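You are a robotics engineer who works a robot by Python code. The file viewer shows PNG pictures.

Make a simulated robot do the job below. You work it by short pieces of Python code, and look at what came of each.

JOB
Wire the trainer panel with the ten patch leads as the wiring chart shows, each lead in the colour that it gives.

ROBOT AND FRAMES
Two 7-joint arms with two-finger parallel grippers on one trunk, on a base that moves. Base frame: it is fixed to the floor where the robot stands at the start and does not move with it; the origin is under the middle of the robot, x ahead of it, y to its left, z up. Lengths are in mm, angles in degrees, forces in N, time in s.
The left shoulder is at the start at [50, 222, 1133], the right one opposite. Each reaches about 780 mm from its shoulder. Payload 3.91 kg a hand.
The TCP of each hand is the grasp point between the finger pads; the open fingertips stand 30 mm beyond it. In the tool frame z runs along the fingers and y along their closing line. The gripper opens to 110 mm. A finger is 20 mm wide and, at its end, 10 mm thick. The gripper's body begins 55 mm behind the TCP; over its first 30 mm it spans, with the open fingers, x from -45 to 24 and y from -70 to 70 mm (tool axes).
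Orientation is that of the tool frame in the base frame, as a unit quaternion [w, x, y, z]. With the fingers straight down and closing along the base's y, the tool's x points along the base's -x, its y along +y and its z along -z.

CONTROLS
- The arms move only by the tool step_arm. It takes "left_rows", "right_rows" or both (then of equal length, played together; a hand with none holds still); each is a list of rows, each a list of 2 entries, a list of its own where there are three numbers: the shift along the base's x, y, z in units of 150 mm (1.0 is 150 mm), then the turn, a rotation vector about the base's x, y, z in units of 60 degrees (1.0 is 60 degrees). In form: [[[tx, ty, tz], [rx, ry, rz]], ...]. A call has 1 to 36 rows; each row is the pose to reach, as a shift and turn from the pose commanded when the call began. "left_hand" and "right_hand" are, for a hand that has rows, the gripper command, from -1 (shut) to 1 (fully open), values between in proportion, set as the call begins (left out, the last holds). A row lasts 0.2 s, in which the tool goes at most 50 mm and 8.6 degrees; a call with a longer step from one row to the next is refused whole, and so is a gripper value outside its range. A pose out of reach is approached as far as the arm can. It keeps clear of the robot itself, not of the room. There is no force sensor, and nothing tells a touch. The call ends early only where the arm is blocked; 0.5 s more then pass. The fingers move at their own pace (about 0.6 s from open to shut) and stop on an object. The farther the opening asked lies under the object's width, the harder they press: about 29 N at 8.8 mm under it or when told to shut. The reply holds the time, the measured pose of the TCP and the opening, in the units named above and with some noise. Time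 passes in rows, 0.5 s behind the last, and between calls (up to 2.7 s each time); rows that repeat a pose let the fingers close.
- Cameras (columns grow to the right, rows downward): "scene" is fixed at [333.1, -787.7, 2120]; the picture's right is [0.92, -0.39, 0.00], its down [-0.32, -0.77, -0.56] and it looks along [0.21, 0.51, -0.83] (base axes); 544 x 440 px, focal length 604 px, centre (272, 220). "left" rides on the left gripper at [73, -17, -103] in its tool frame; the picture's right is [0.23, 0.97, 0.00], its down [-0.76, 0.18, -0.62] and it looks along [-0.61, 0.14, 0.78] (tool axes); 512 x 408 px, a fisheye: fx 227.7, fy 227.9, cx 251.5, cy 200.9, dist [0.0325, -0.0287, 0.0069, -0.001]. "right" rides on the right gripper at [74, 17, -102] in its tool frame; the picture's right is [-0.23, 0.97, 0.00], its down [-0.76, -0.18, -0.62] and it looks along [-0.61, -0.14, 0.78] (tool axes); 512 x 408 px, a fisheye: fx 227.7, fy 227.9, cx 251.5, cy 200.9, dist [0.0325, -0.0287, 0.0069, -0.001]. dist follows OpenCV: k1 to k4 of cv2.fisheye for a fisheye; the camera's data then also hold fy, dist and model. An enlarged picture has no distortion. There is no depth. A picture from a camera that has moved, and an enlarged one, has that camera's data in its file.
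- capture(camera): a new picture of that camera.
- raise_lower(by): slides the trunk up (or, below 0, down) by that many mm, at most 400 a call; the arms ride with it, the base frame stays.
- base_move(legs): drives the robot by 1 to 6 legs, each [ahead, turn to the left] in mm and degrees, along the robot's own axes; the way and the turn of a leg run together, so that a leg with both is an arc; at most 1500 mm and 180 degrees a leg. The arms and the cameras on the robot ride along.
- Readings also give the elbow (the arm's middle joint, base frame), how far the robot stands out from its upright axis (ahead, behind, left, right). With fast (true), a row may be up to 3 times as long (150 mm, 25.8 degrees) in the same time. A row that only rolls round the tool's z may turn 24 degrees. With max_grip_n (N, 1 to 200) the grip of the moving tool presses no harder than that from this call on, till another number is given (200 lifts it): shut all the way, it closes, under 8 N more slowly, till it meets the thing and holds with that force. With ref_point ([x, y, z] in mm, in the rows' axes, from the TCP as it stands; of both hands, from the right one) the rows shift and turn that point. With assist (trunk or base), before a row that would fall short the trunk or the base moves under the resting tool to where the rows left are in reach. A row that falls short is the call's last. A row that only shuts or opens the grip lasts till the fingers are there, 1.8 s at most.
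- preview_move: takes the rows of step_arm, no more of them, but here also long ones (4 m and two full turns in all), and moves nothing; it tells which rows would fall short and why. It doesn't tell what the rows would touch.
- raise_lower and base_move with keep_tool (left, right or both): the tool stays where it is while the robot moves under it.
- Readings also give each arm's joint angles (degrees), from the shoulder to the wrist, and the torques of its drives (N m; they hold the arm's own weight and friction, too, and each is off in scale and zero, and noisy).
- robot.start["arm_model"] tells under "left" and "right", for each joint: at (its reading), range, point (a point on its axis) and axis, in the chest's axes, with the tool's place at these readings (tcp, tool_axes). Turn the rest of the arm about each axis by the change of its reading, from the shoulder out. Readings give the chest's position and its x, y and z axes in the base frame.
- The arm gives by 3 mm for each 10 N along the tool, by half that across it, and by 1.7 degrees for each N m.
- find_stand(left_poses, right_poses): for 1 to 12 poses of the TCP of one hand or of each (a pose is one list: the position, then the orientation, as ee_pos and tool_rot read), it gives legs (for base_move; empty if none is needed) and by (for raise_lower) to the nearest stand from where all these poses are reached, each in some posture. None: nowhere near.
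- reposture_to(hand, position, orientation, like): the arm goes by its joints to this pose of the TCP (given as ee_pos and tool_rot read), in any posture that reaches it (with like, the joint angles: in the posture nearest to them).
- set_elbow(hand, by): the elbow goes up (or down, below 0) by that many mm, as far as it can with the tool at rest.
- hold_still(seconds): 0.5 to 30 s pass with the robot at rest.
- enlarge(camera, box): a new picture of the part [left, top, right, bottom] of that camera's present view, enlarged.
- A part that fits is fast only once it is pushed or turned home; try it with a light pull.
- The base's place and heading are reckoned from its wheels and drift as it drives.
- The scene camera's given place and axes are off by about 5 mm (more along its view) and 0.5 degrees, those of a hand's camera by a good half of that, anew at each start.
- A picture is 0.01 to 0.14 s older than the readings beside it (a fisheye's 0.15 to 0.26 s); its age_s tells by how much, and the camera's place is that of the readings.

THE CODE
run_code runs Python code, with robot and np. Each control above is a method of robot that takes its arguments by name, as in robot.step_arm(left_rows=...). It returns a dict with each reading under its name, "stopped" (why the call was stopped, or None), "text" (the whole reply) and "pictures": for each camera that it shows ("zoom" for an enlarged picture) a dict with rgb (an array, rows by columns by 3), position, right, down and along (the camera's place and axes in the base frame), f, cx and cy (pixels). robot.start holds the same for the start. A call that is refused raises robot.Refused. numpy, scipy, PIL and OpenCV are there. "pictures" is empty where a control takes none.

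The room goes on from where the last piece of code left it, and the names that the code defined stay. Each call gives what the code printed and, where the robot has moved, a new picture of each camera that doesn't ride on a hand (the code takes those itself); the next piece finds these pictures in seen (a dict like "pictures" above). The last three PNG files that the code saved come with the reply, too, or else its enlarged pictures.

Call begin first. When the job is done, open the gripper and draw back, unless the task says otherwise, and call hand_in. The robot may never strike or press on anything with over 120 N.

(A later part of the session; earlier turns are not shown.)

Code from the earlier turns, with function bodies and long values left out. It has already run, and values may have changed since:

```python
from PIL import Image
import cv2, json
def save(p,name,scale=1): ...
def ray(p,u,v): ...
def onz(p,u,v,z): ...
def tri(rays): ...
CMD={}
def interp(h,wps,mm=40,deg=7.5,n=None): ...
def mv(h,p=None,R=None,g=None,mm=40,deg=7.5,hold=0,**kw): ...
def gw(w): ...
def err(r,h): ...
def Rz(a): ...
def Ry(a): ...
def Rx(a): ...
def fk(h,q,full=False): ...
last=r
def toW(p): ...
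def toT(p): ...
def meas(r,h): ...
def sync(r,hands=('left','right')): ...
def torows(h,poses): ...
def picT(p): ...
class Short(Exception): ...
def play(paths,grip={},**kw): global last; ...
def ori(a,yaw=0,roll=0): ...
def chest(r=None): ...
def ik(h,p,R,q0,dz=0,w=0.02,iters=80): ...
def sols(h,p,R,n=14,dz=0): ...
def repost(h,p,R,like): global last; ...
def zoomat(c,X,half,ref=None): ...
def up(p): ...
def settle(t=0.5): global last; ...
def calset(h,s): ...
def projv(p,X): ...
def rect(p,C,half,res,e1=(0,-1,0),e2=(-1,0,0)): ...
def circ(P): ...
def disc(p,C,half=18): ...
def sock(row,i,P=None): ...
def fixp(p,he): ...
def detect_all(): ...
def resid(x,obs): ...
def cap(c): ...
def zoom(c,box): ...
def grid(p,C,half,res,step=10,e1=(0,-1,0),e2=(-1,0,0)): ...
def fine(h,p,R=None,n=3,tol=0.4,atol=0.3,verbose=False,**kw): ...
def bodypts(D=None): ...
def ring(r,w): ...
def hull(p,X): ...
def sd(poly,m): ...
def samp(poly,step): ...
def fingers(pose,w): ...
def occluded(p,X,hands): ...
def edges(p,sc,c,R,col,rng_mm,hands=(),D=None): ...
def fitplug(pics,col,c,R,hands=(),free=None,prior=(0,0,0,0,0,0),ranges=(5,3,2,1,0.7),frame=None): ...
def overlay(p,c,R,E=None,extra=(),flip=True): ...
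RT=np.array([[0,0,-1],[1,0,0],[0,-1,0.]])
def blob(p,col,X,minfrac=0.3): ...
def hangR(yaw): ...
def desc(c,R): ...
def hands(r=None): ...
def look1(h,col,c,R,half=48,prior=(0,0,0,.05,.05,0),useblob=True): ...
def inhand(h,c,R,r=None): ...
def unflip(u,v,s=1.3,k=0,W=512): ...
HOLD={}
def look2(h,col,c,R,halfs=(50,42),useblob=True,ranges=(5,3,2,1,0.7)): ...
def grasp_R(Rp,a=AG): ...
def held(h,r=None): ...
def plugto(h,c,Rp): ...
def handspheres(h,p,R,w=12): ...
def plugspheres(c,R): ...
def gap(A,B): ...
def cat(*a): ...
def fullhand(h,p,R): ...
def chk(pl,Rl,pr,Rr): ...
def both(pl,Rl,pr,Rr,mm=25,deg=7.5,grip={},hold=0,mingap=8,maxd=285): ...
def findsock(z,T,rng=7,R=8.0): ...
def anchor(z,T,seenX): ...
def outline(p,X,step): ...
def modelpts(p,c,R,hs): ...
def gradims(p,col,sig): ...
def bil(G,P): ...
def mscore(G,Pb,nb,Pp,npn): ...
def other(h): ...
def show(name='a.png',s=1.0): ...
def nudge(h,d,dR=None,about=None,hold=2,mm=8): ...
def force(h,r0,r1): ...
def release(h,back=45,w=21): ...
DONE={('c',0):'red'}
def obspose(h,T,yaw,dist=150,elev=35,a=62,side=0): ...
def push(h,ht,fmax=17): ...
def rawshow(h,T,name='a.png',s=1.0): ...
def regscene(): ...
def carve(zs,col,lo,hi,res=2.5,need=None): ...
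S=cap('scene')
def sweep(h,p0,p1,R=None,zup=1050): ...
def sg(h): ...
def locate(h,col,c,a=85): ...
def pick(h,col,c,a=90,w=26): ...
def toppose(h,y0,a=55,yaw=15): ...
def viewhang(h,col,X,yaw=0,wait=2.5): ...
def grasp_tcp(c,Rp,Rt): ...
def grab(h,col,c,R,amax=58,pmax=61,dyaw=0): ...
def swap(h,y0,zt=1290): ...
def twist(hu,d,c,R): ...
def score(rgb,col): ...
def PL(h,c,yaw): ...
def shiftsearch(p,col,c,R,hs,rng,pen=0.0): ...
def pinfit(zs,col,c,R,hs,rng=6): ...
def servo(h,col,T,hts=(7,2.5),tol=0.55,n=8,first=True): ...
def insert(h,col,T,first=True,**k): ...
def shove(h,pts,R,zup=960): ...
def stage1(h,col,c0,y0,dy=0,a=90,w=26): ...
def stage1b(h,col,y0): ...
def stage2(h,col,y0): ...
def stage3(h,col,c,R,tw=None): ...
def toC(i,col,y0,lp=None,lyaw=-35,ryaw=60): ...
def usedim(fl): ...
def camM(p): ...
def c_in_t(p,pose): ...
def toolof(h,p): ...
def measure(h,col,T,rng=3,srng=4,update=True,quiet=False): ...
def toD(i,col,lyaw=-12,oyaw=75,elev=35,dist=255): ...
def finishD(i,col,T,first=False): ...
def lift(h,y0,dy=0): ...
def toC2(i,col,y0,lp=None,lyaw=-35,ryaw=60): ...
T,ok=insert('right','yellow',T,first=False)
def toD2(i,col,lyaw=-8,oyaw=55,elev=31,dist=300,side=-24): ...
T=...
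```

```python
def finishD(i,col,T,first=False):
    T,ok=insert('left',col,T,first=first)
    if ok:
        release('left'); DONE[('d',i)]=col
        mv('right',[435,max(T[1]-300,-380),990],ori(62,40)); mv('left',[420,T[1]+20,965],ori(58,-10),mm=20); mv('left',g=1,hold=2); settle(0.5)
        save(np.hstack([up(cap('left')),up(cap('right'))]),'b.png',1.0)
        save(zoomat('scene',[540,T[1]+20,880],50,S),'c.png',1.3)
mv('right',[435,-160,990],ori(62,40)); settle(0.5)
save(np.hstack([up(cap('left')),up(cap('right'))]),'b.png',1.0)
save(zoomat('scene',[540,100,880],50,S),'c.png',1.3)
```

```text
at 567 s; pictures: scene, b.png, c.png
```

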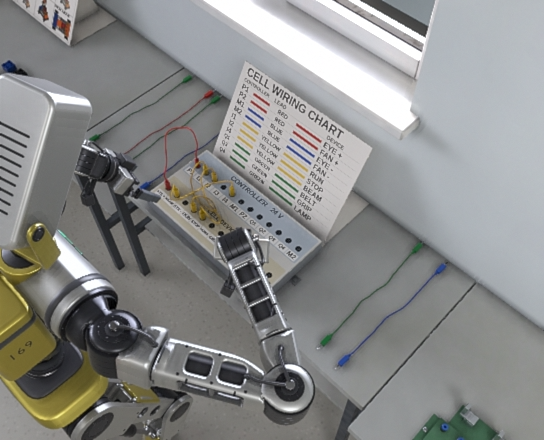

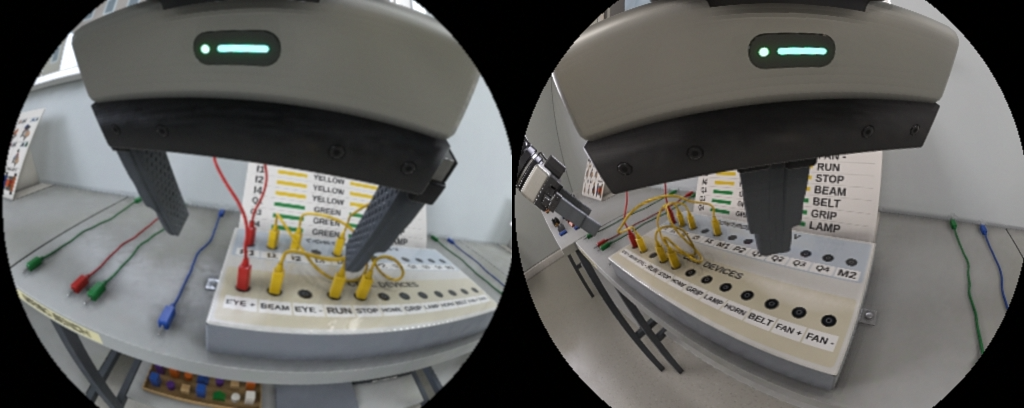

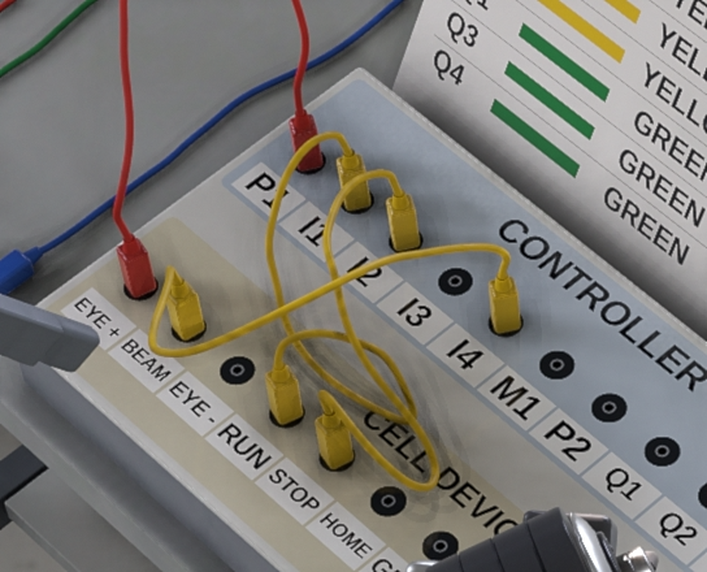

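```python
def carveview(col,C,lo,hi,hs=(50,70,50)):
    zs=[zoomat('scene',C,hs[0],S),zoomat('left',C,hs[1]),zoomat('right',C,hs[2])]
    V=carve(zs,col,lo,hi,res=2)
    import matplotlib; matplotlib.use('Agg'); import matplotlib.pyplot as plt
    return V,zs
def plotV(V,lo,hi,name='a.png',k=3):
    W=int((hi[1]-lo[1])*k); H=int((hi[0]-lo[0])*k); im=np.full((H,W,3),255,np.uint8)
    px=lambda x,y:(int((hi[1]-y)*k),int((hi[0]-x)*k))
    for y in range(int(np.ceil(lo[1]/20)*20),hi[1],20): cv2.line(im,px(lo[0],y),px(hi[0],y),(220,220,220),1); cv2.putText(im,str(y),(px(0,y)[0]+1,10),0,0.35,(0,0,0))
    for x in range(int(np.ceil(lo[0]/20)*20),hi[0],20): cv2.line(im,px(x,lo[1]),px(x,hi[1]),(220,220,220),1); cv2.putText(im,str(x),(1,px(x,0)[1]-1),0,0.35,(0,0,0))
    for v in V[np.argsort(V[:,2])]:
        cl=cv2.applyColorMap(np.uint8([[np.clip((v[2]-845)/120*255,0,255)]]),cv2.COLORMAP_JET)[0,0][::-1]; cv2.circle(im,px(*v[:2]),3,tuple(int(a) for a in cl),-1)
    for row in 'cd':
        for i in range(12): cv2.circle(im,px(*sock(row,i)[:2]),8*k,(0,0,0),1)
    save(im,name)
lo,hi=[420,-20,846],[630,220,980]
zs=[zoomat('scene',[520,110,890],50,S),zoomat('right',[520,110,890],55)]
plotV(carve(zs,'yellow',lo,hi,res=2),lo,hi); save(up(zs[1]),'b.png')
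```

```text
at 567 s; pictures: a.png, b.png
```

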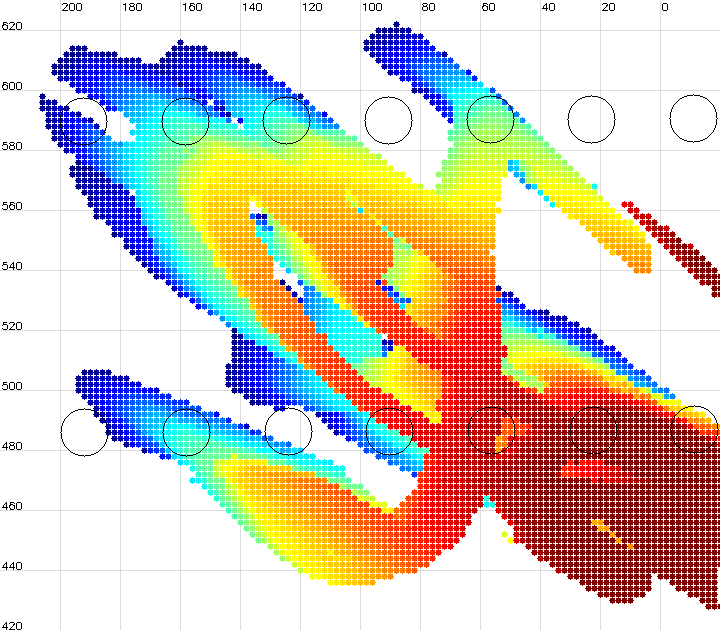

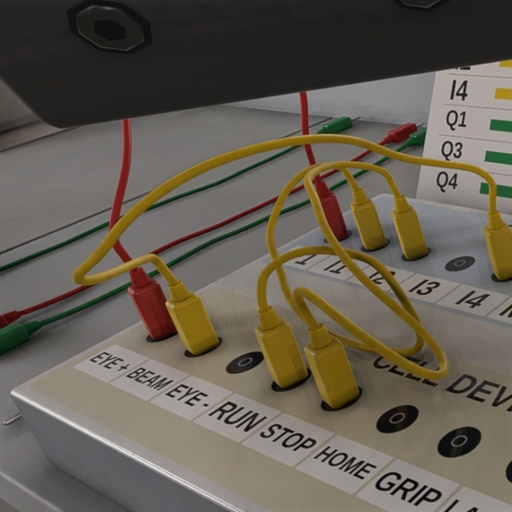

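```python
mv('left',[425,110,985],ori(58,-5),mm=20); settle(0.5)
zs=[zoomat('scene',[520,110,890],50,S),zoomat('left',[500,110,890],80)]
plotV(carve(zs,'yellow',lo,hi,res=2),lo,hi); save(up(zs[1]),'b.png')
```

```text
at 569 s; pictures: scene, a.png, b.png
```

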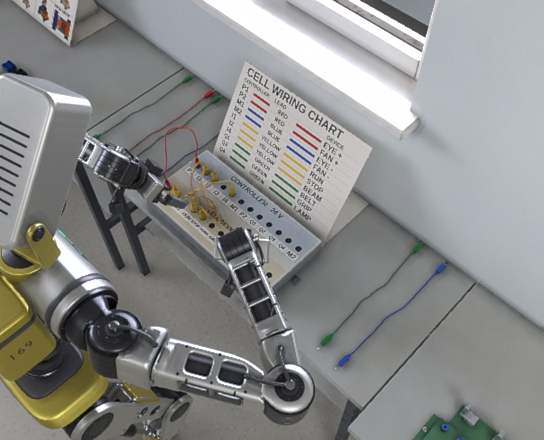

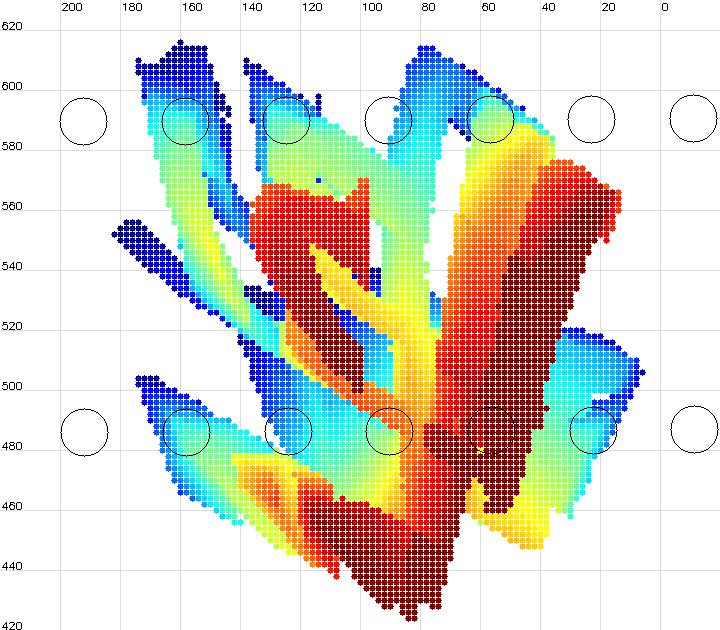

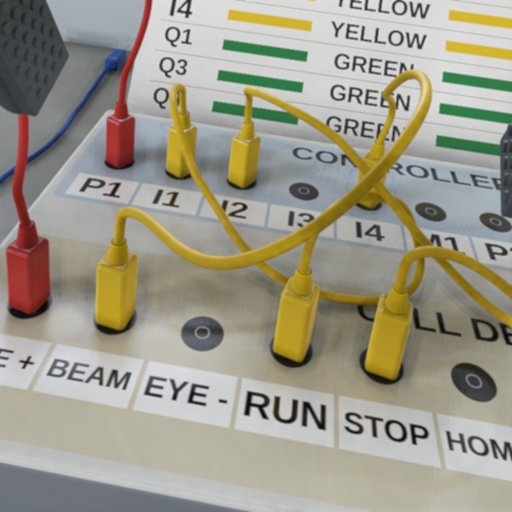

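```python
mv('left',[412,118,975],ori(80,0),g=-1,mm=20)
shove('left',[[415,118,880],[490,122,880],[540,130,892]],ori(84,0),zup=975)
mv('left',[425,130,985],ori(58,-5),g=-1,mm=20); mv('left',g=1,hold=2); settle(0.5)
save(up(zoomat('left',[500,110,890],80)),'b.png'); save(zoomat('scene',[540,100,880],50,S),'c.png',1.1)
```

```text
at 582 s; pictures: scene, b.png, c.png
```

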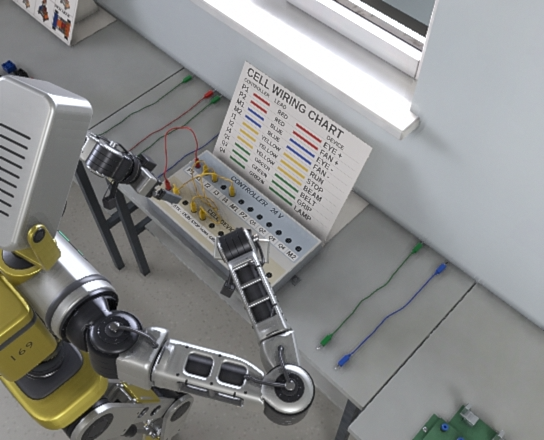

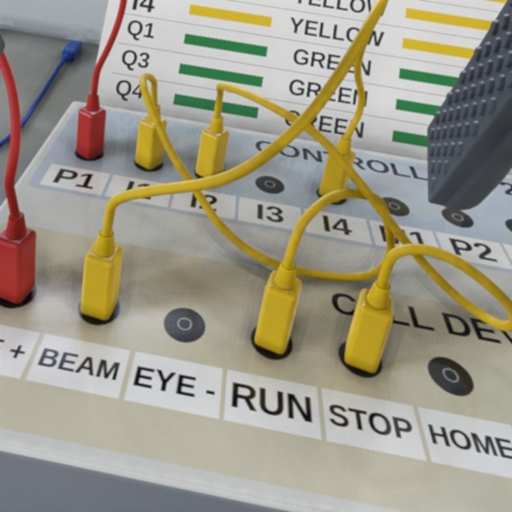

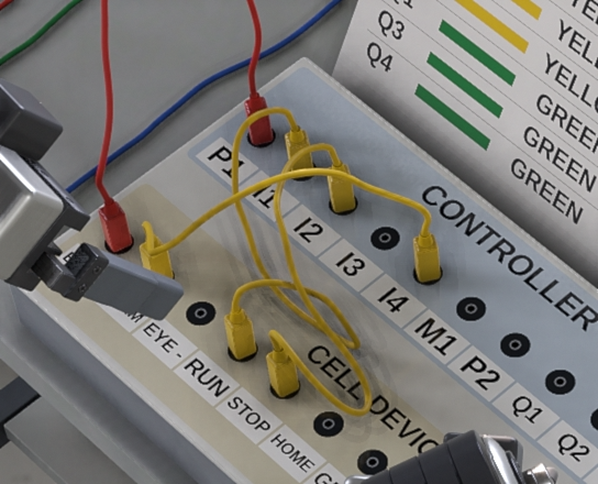

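```python
def trace3(za,Pa,zb_,Pb):
    Pb=np.array(Pb,float); Q=np.vstack([np.linspace(Pb[i],Pb[i+1],20) for i in range(len(Pb)-1)])
    for a in Pa:
        ra=ray(za,*a); L=[tri([ra,ray(zb_,*q)]) for q in Q]; X,e=min(L,key=lambda t:t[1][0]); print(X.round(),e[0])
zA=zoomat('left',[500,110,890],80); zB=zoomat('scene',[540,100,880],50,S)
trace3(zA,[unflip(u,v,1) for u,v in [(112,202),(135,192),(190,185),(240,170),(290,135),(330,85),(360,35),(383,0)]],zB,np.array([(147,225),(152,240),(165,247),(200,218),(240,193),(290,176),(330,174),(380,195),(420,207),(430,222)])/1.1)
Image.new('RGB',(8,8)).save('a.png')
```

```text
[546. 169. 849.] 0.03
[529. 156. 869.] 0.04
[486. 130. 908.] 0.01
[623. 106. 830.] 0.03
[602.  84. 871.] 0.01
[451.  97. 970.] 0.01
[481.  86. 974.] 0.02
[529.  70. 974.] 0.02
at 582 s; pictures: a.png
```

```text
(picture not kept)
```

```python
mv('left',[420,90,1000],ori(84,0),g=-1,mm=20)
shove('left',[[425,92,905],[480,100,905],[540,125,918],[615,158,925]],ori(86,0),zup=1060)
mv('left',[425,130,1060],ori(70,-5),mm=25)
mv('left',[425,130,985],ori(58,-5),g=1,mm=20); settle(0.5)
save(up(zoomat('left',[500,110,890],80)),'b.png'); save(zoomat('scene',[540,100,880],50,S),'c.png',1.1)
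```

```text
at 600 s; pictures: scene, b.png, c.png
```

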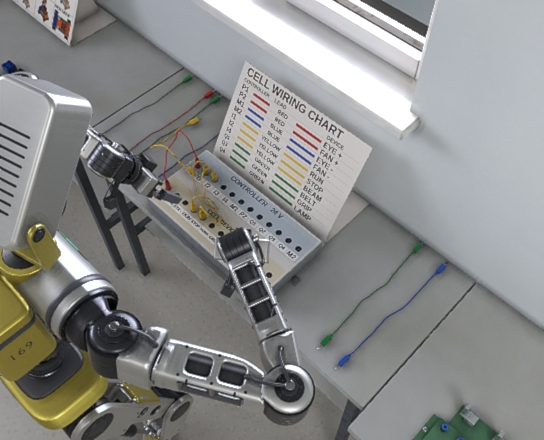

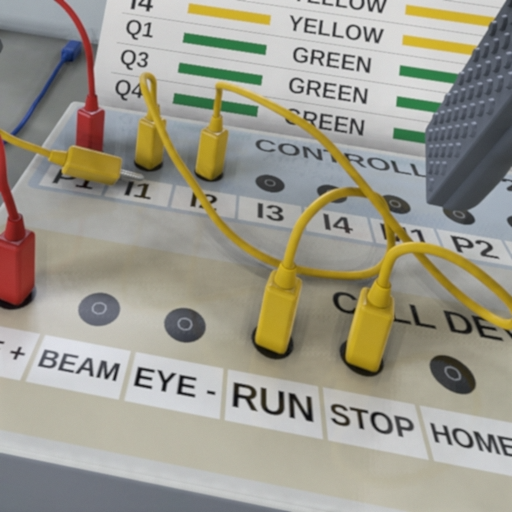

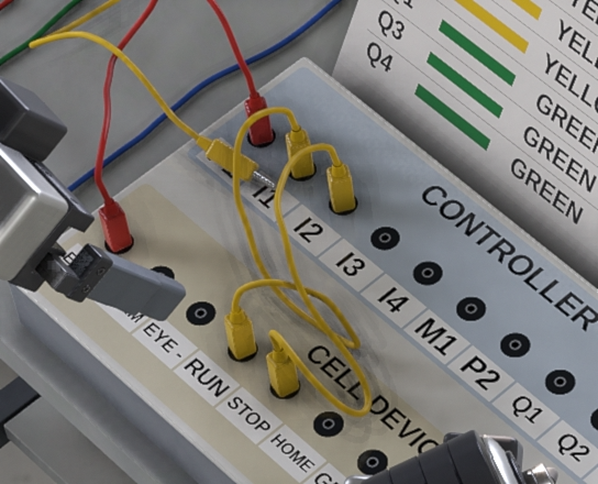

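```python
DONE.pop(('c',4)); DONE.pop(('d',1))
save(zoomat('scene',[580,260,880],60,S),'c.png',1.6)
mv('left',[410,300,1010],ori(66,-5),mm=20); settle(0.5)
p=cap('left'); save(up(p),'a.png',1.5); save(up(zoomat('left',[570,250,890],90,p)),'b.png',1.6)
```

```text
at 604 s; pictures: scene, c.png, a.png, b.png
```

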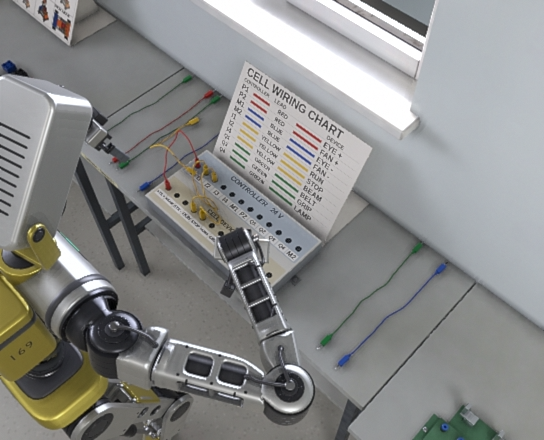

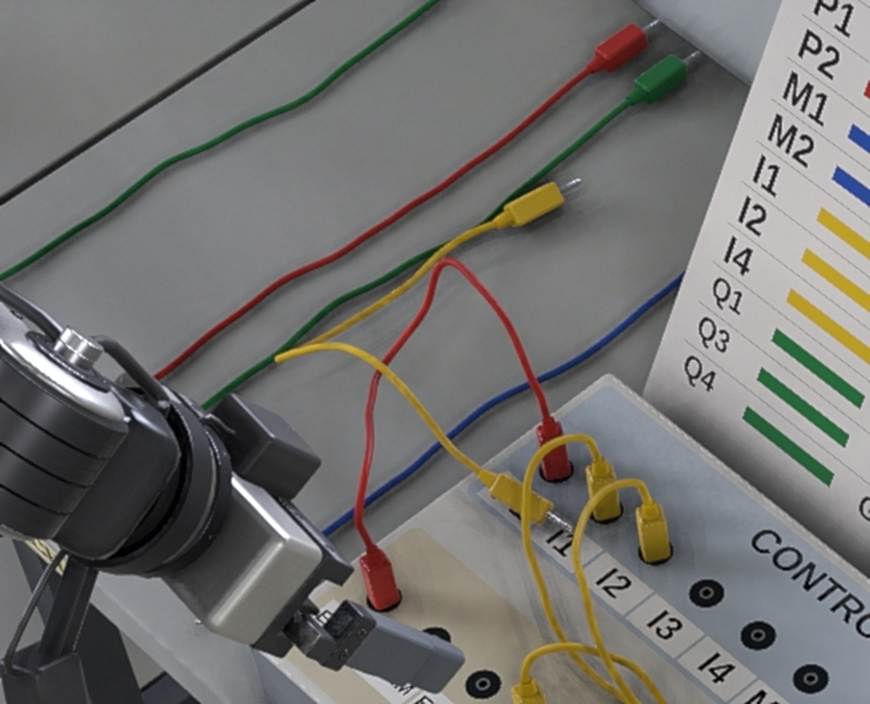

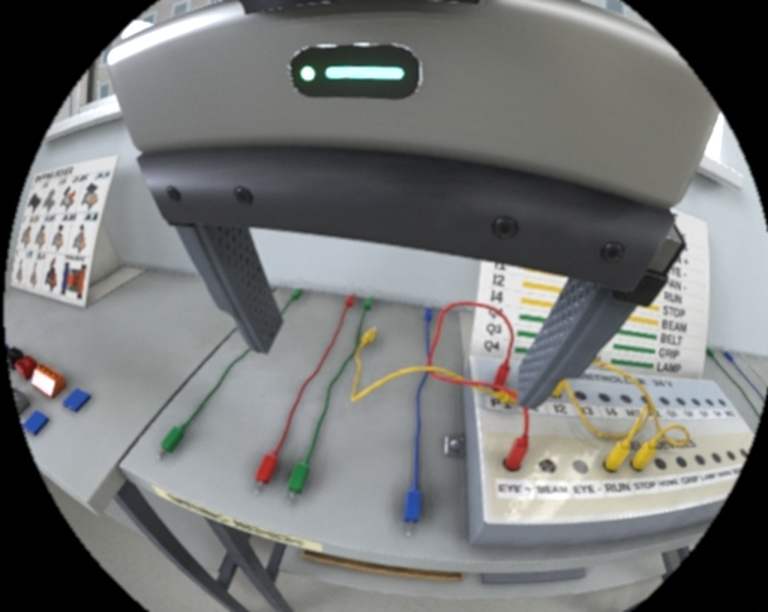

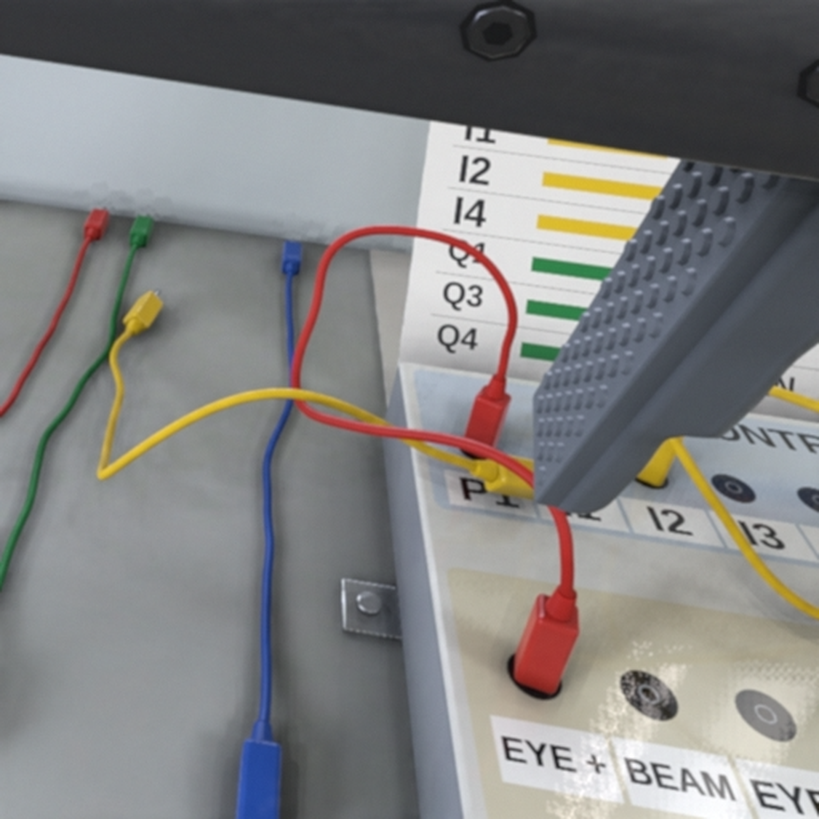

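```python
zA=zoomat('left',[700,345,806],42); b=blob(zA,'yellow',np.array([700,345,806.])); c=onz(zA,*b,806); print(c)
zB=zoomat('scene',c,37,S)
c,R,inf=fitplug([zA,zB],'yellow',c,Rz(155)@RT,prior=(0,0.5,0,.1,0,.1)); print(c,R,inf['n'],inf['inl']); yaw=np.degrees(np.arctan2(R[1,2],R[0,2])); print(yaw)
save(np.hstack([overlay(zA,c,R)[:440],overlay(zB,c,R,flip=False)]),'a.png',1.2)
for el in (55,45,40):
    Rt=ori(el,yaw,180); pt=c+[0,0,3]-28*Rt[:,2]
    for q7 in (-140,170): print(el,ik('left',pt,Rt,[70,45,-85,70,60,-50,q7]))
print(last['left_joint angles'])
```

```text
[716.57 354.91 806.  ]
[712.02 354.83 807.52] [[-0.21  0.11  0.97]
 [-0.97  0.11 -0.22]
 [-0.14 -0.99  0.08]] 162 89
-12.902043483280808
55 (array([  68.16,   38.33,  -84.  ,   45.99,   87.72,  -37.88, -172.  ]), np.float64(0.27980279313370393), np.float64(0.0), array([ 315.68,  399.97, 1076.94]))
55 (array([ 47.55,  12.18,  11.95,  45.98,  17.75, -64.68, 146.5 ]), np.float64(1.187194903980062e-15), np.float64(25.503438292645853), array([314.26, 297.9 , 985.41]))
45 (array([  66.76,   43.6 ,  -89.59,   54.14,   88.19,  -22.54, -172.  ]), np.float64(0.20621158121559482), np.float64(0.0), array([ 297.42,  421.75, 1076.04]))
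45 (array([ 42.15,   6.06,  26.39,  54.13,  16.82, -60.21, 135.11]), np.float64(7.599719575266114e-16), np.float64(29.06012729657411), array([298.35, 271.3 , 960.02]))
40 (array([  66.64,   45.14,  -93.47,   56.38,   88.77,  -14.24, -172.  ]), np.float64(0.1756688794722298), np.float64(0.0), array([ 291.88,  427.86, 1076.44]))
40 (array([ 39.32,   5.65,  27.42,  56.37,  22.16, -56.73, 131.45]), np.float64(1.1218118896043752e-15), np.float64(28.65003821861467), array([287.93, 269.49, 949.55]))
[85.9, 83.3, -81.8, 135.7, 74.6, -77.1, 49.1]
at 604 s; pictures: a.png
```

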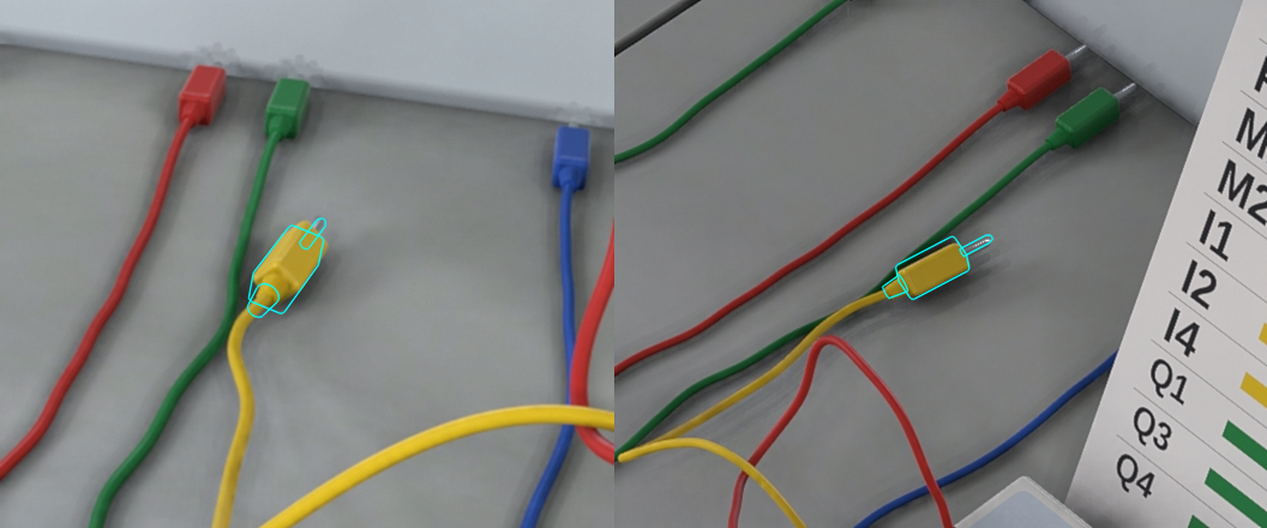

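```python
Rt=ori(58,-13); tipc=np.array([c[0]+2,c[1],808.5]); pt=tipc-30*Rt[:,2]
print(robot.preview_move(left_rows=torows('left',interp('left',[([520,400,1000],Rt),(pt+[0,0,60],Rt),(pt,Rt)])))['text'])
mv('left',[440,410,1010],Rt,g=gw(50)); mv('left',[600,395,960],mm=25); r=mv('left',pt+[0,0,35],mm=20,hold=2); print(r['left_joint angles'])
zA=zoomat('left',c,50); save(up(cap('left')),'b.png',1.2)
best=None
for roll in (0,22,45,67):
    c_,R_,inf=fitplug([zA],'yellow',c,R@Rz(roll),hands=hands(),prior=(0,0.3,0,.1,0,0)); print(roll,c_,R_[:,2],R_[2,:2],inf['n'],inf['inl'])
    if best is None or inf['inl']>best[2]: best=(c_,R_,inf['inl'])
save(overlay(zA,*best[:2]),'a.png',1.2)
```

```text
every row is in reach
[70.9, 38.8, -79.5, 47.3, 83.5, -46.8, -6.3]
0 [716.85 353.94 807.4 ] [ 0.99 -0.15  0.02] [-0.67 -0.74] 90 85
22 [716.86 353.94 807.39] [ 0.99 -0.16  0.02] [-0.67 -0.74] 90 85
45 [717.02 353.92 807.25] [ 0.99 -0.16  0.02] [-0.67 -0.74] 90 85
67 [717.38 353.88 806.95] [ 0.99 -0.16  0.02] [-0.67 -0.74] 90 85
at 609 s; pictures: scene, b.png, a.png
```

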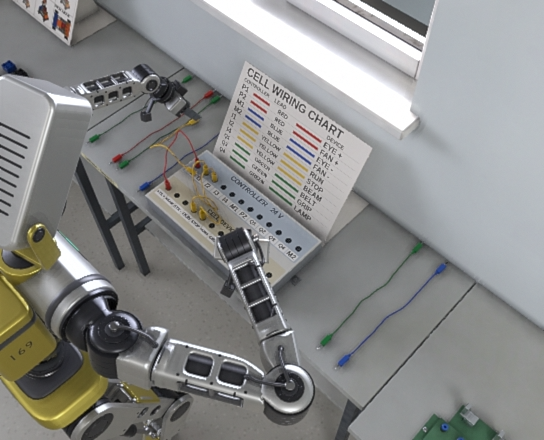

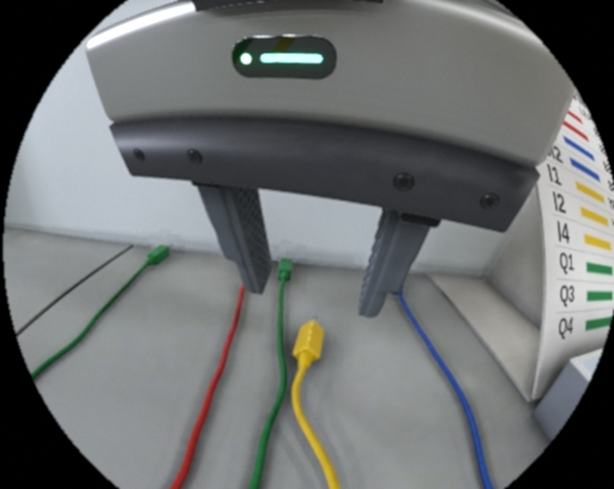

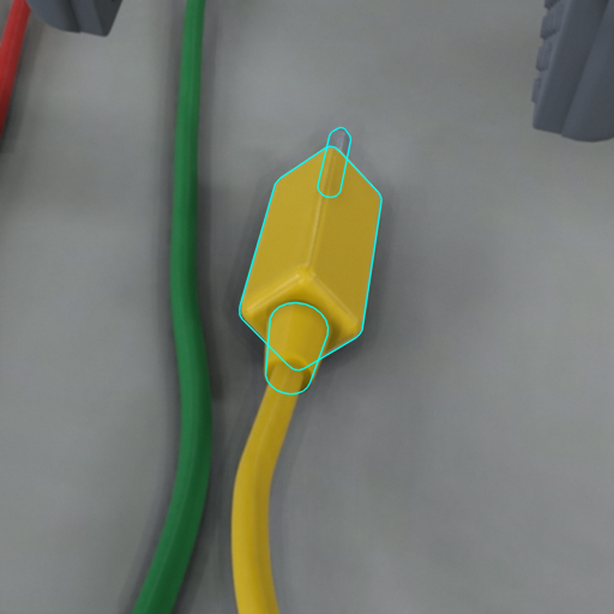

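```python
c,R=best[:2]; Rt=ori(58,-9); pt=np.array([c[0]+4,c[1]-1,807.7])-30*Rt[:,2]
mv('left',pt+[0,0,20],Rt,g=gw(26),mm=10,hold=1); mv('left',pt,mm=6,hold=1); z=zoomat('left',c,48)
r=mv('left',g=-1,hold=4); print(r['left_gripper_width'])
r=mv('left',pt+[-10,10,50],mm=10,hold=1); print(r['left_gripper_width'])
save(np.hstack([up(z),up(zoomat('left',c+[-10,10,50],55))]),'a.png',1)
```

```text
15.6
15.6
at 614 s; pictures: scene, a.png
```

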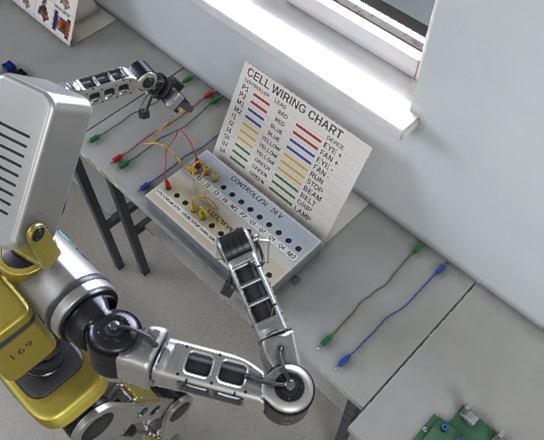

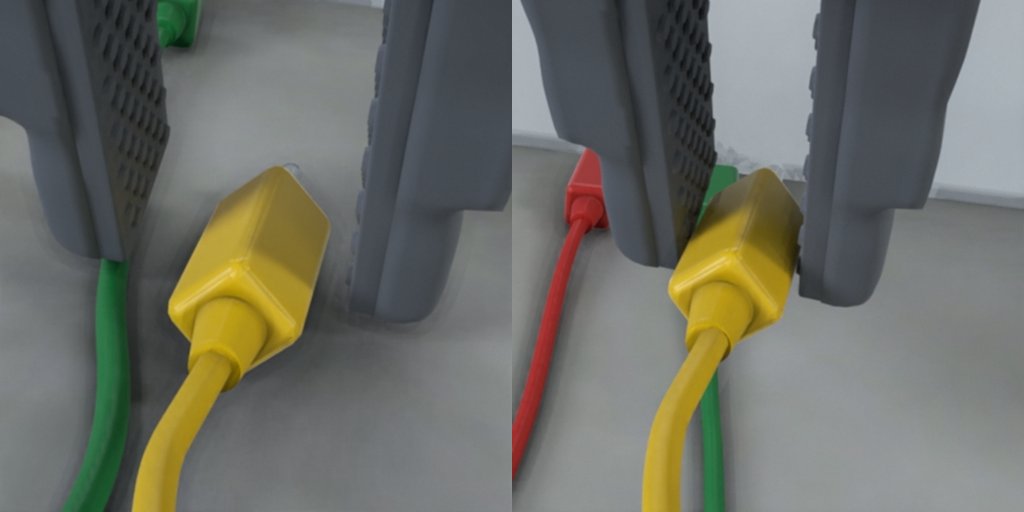

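```python
HOLD['left']=None
mv('left',[670,380,980],mm=15); ims=[zoomat('scene',[560,250,900],55,S)['rgb']]
mv('left',[630,380,1060],mm=12); ims.append(zoomat('scene',[560,250,900],55,S)['rgb'])
mv('left',[600,370,1120],mm=10); ims.append(zoomat('scene',[560,250,900],55,S)['rgb'])
save(np.hstack(ims),'a.png',0.9); print(last['left_gripper_width'])
```

```text
15.5
at 620 s; pictures: scene, a.png
```

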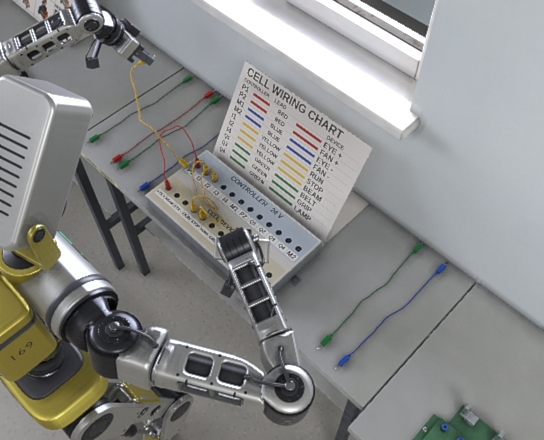

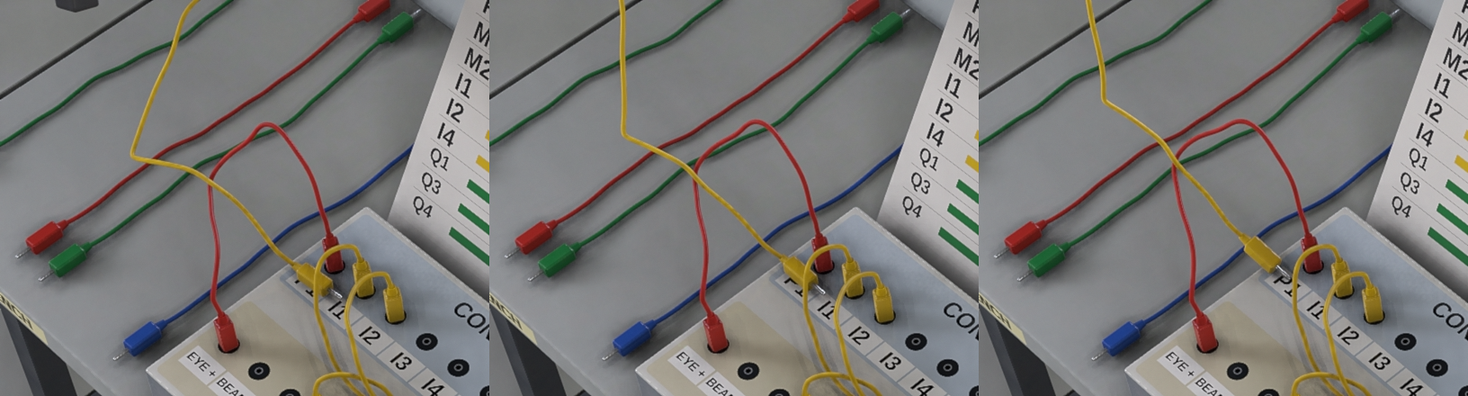

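```python
ims=[]
for p in ([580,385,1170],[560,400,1220],[540,400,1280]):
    mv('left',p,mm=8,hold=2); ims.append(zoomat('scene',[540,280,930],55,S)['rgb'])
save(np.hstack(ims),'a.png',0.9); print(last['left_gripper_width'],last['left_joint angles'])
```

```text
15.5 [115.0, 59.0, -70.3, 76.4, 87.9, -101.2, 9.3]
at 628 s; pictures: scene, a.png
```

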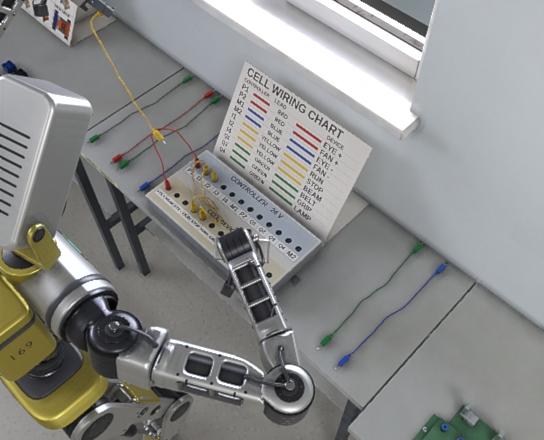

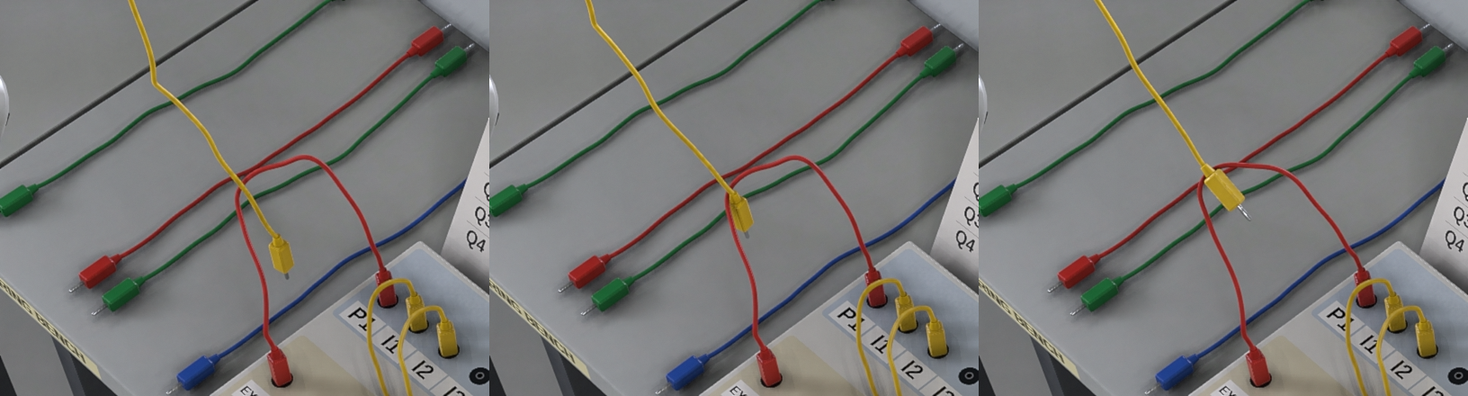

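```python
ims=[]
for p,a in (([535,360,1320],52),([520,330,1370],45)):
    mv('left',p,ori(a,-9),mm=8,hold=3); ims.append(zoomat('scene',[520,280,980],55,S)['rgb'])
settle(1.5); ims.append(zoomat('scene',[520,280,980],55,S)['rgb'])
save(np.hstack(ims),'a.png',0.9); print(last['left_gripper_width'],last['left_joint angles'])
```

```text
15.5 [122.8, 53.6, -66.5, 82.4, 86.7, -99.7, 21.2]
at 636 s; pictures: scene, a.png
```

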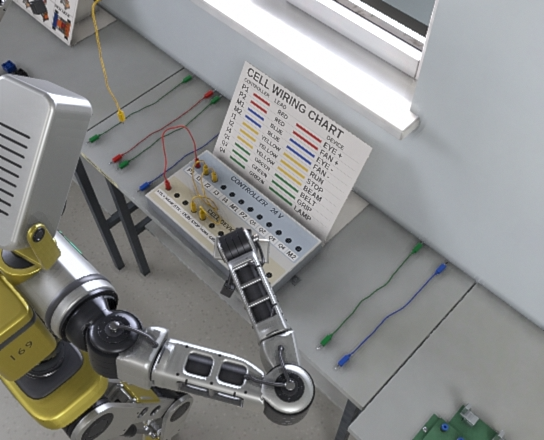

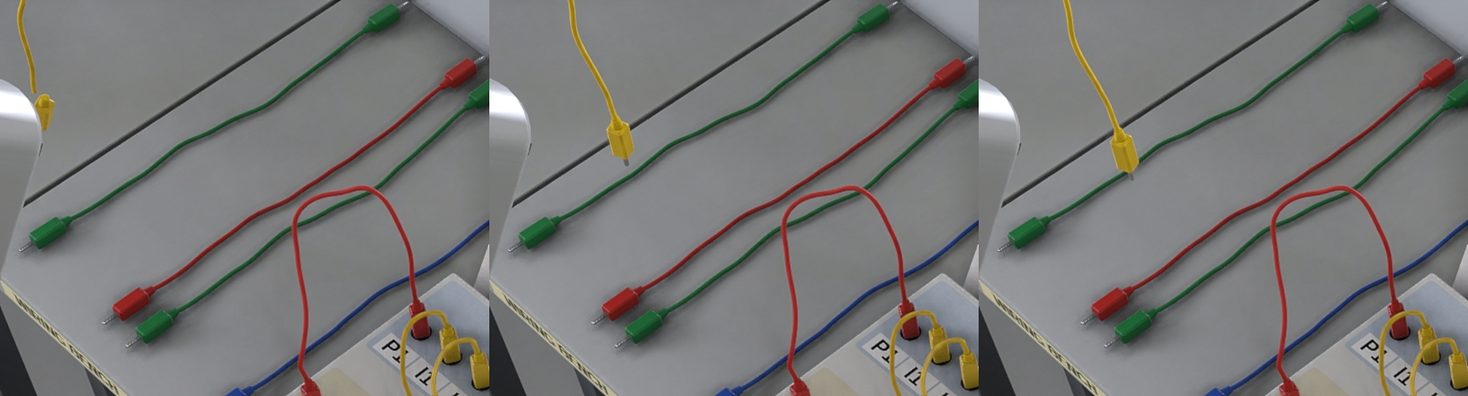

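```python
mv('right',[440,-230,1000],ori(58,25),g=gw(80))
mv('left',[500,330,1415],ori(38,-9),mm=15); mv('left',[500,110,1415],ori(38,-15),mm=15)
mv('left',[540,-20,1380],ori(45,-15),mm=15); mv('left',[560,-40,1340],ori(50,-15),mm=15); settle(3)
X=np.array([540,-35,1000.])
zA=zoomat('right',X,70); zB=zoomat('scene',X,45,S)
save(np.hstack([up(zA)[:440],zB['rgb']]),'a.png',1.1); print(last['left_gripper_width'],last['left_joint angles'])
bs=[blob(z,'yellow',X) for z in (zA,zB)]; print(bs)
if all(b is not None for b in bs): print(tri([ray(z,*b) for z,b in zip((zA,zB),bs)]))
```

```text
15.5 [123.7, 0.4, -74.4, 57.5, 82.2, -92.4, 44.3]
[array([220.2 , 204.42]), array([242.53, 264.7 ])]
(array([514.9 , -38.94, 992.35]), [1.08, 1.08])
at 652 s; pictures: scene, a.png
```

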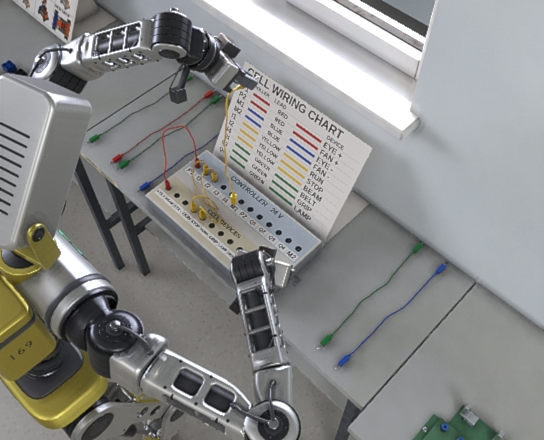

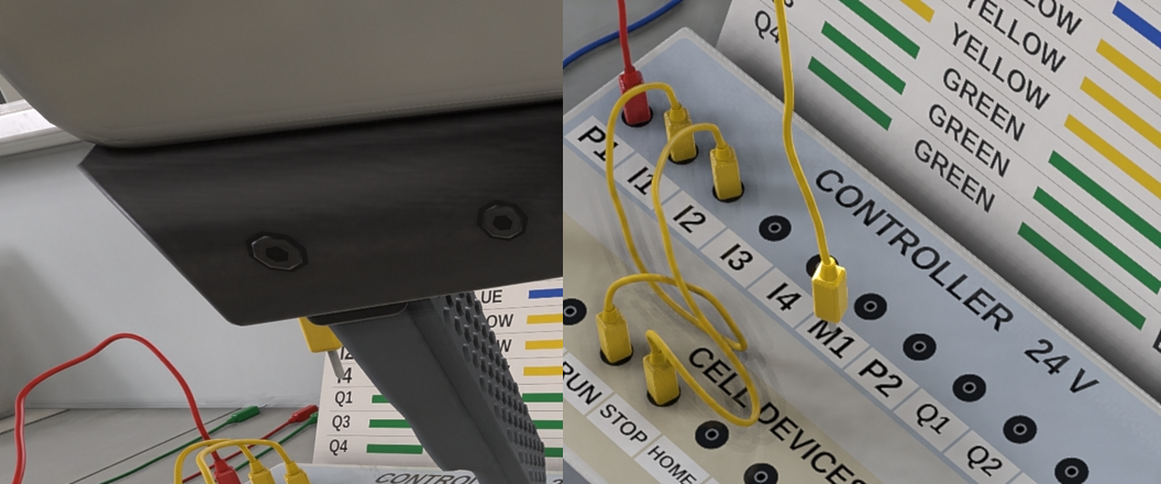

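```python
X=np.array([514,-41,1001.])
mv('right',[440,-125,1030],ori(55,45),g=gw(80),mm=20); settle(1.5); zA=zoomat('right',X,50); zS=zoomat('scene',X,37,S)
mv('right',[432,-50,1030],ori(55,5),mm=20); settle(1.5); zB=zoomat('right',X,50)
def fit2(zs,col,X,yaws=(0,30,60)):
    bs=[blob(z,col,X) for z in zs]; X,e=tri([ray(z,*b) for z,b in zip(zs,bs)]); print(X,e)
    zs=[anchor(z,X,ray(z,*b)[0]+ray(z,*b)[1]*np.linalg.norm(X-z['position'])) for z,b in zip(zs,bs)]; best=None
    for y in yaws:
        c,R,inf=fitplug(zs,col,X,hangR(y),prior=(0,0,0,.005,.005,0.002)); print(desc(c,R),inf['n'],inf['inl'])
        if best is None or inf['inl']>best[2]: best=(c,R,inf['inl'])
    c,R,_=best; return c,R,np.hstack([overlay(z,c,R) for z in zs])
c,R,o=fit2([zA,zB],'yellow',X); save(o,'a.png',1)
```

```text
[ 508.69  -46.32 1002.71] [0.9, 0.9]
c [ 511.17  -44.7  1002.99] tip [511.43 -44.4  974.99] tilt [0.53 0.62] yaw 18.5 180 146
c [ 511.16  -44.71 1003.04] tip [511.42 -44.4  975.04] tilt [0.54 0.64] yaw 18.7 181 146
c [ 509.82  -45.3  1003.23] tip [508.55 -45.71 975.26] tilt [-2.59 -0.84] yaw 57.7 170 130
at 658 s; pictures: scene, a.png
```

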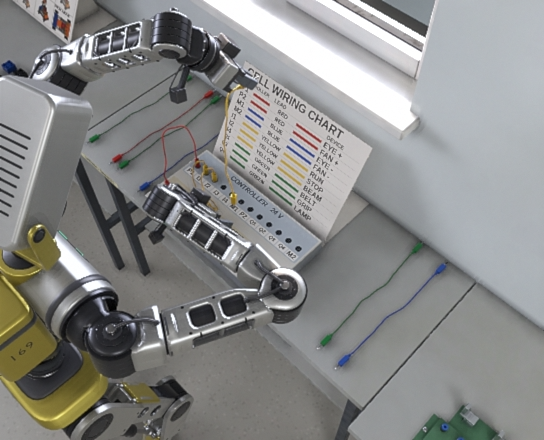

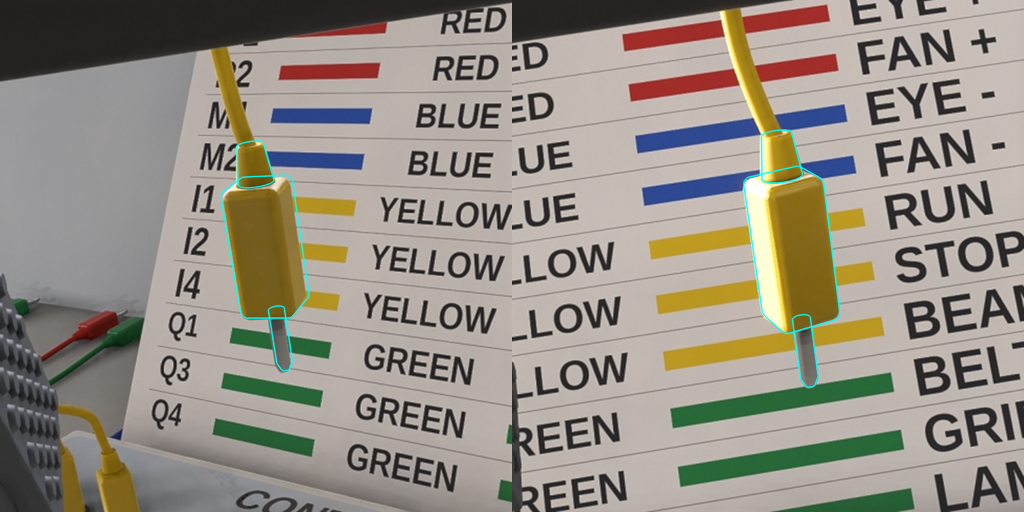

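```python
def grab(h,col,c,R,amax=58,pmax=61,dyaw=0):
    Rp=R@Rz(-dyaw); a=amax
    while np.degrees(np.arcsin(-grasp_R(Rp,a)[2,2]))>pmax and a>36: a-=1
    Rt=grasp_R(Rp,a); pt=grasp_tcp(c,R,Rt); f=Rt[:,2]*[1,1,0]; f/=np.linalg.norm(f)
    sync(last,[h]); mv(h,pt-30*f,Rt,g=gw(40),mm=15); mv(h,pt,Rt,mm=8,hold=3)
    for it in range(3):
        z=zoomat(h,c,52); b=blob(z,col,c); c1=c
        if b is not None:
            o,d=ray(z,*b); c1=o+d*np.linalg.norm(c-o)
            if np.linalg.norm(c1-c)<4: c1=c
        tp=toolof(h,z)
        c2,R2,inf=fitplug([z],col,c1,R,hands=[(tp,40)],prior=(0,0.4,0,.15,.05,0.02)); o=overlay(z,c2,R2,inf['E'][0])
        e=grasp_tcp(c2,R2,Rt)+1.5*Rt[:,2]*-1-tp[0]; cc,RR=tp[1].T@(c2-tp[0]),tp[1].T@R2; print(' a',a,'in hand',cc,'e',Rt.T@e,inf['n'],inf['inl'])
        if inf['inl']<45: save(o,'a.png'); raise Short()
        c,R=c2,R2
        if np.linalg.norm(e)<3.2: break
        nudge(h,e*0.8,hold=4)
    else:
        if np.linalg.norm(e)>5: save(o,'a.png'); raise Short()
    r=mv(h,g=-1,hold=3); print(' width',r[h+'_gripper_width'])
    cc[1]=1.2; w=RR[:,2]*[1,0,1]; w/=np.linalg.norm(w); e1=np.array([0,1.,0])
    HOLD[h]=(cc,np.c_[e1,np.cross(w,e1),w])
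    z=zoomat(h,c,52); tp=toolof(h,z); o=np.hstack([o,overlay(z,tp[0]+tp[1]@HOLD[h][0],tp[1]@HOLD[h][1])])
    if not 8.5<r[h+'_gripper_width']<12: save(o,'a.png'); raise Short()
    return o
o=grab('right','yellow',c,R); save(o,'a.png',0.8)
y0=-50
both([560,40,1310],ori(55,-15),[510,-110,1080],ori(58,18))
both([560,90,1200],ori(62,-15),[500,-130,1200],ori(60,22))
both([560,70,1090],ori(70,-15),[495,y0-35,1295],ori(62,25)); settle(1)
save(np.hstack([up(cap('left')),up(cap('right'))]),'b.png',1.0); save(zoomat('scene',[530,0,1150],70,S),'c.png',1.2)
```

```text
a 58 in hand [ 2.2  -0.02 23.25] e [-0.83  0.09 -4.39] 86 64
 a 58 in hand [ 2.77 -0.53 26.25] e [-0.18 -0.52 -1.42] 80 66
 width 10.8
at 669 s; pictures: scene, a.png, b.png, c.png
```

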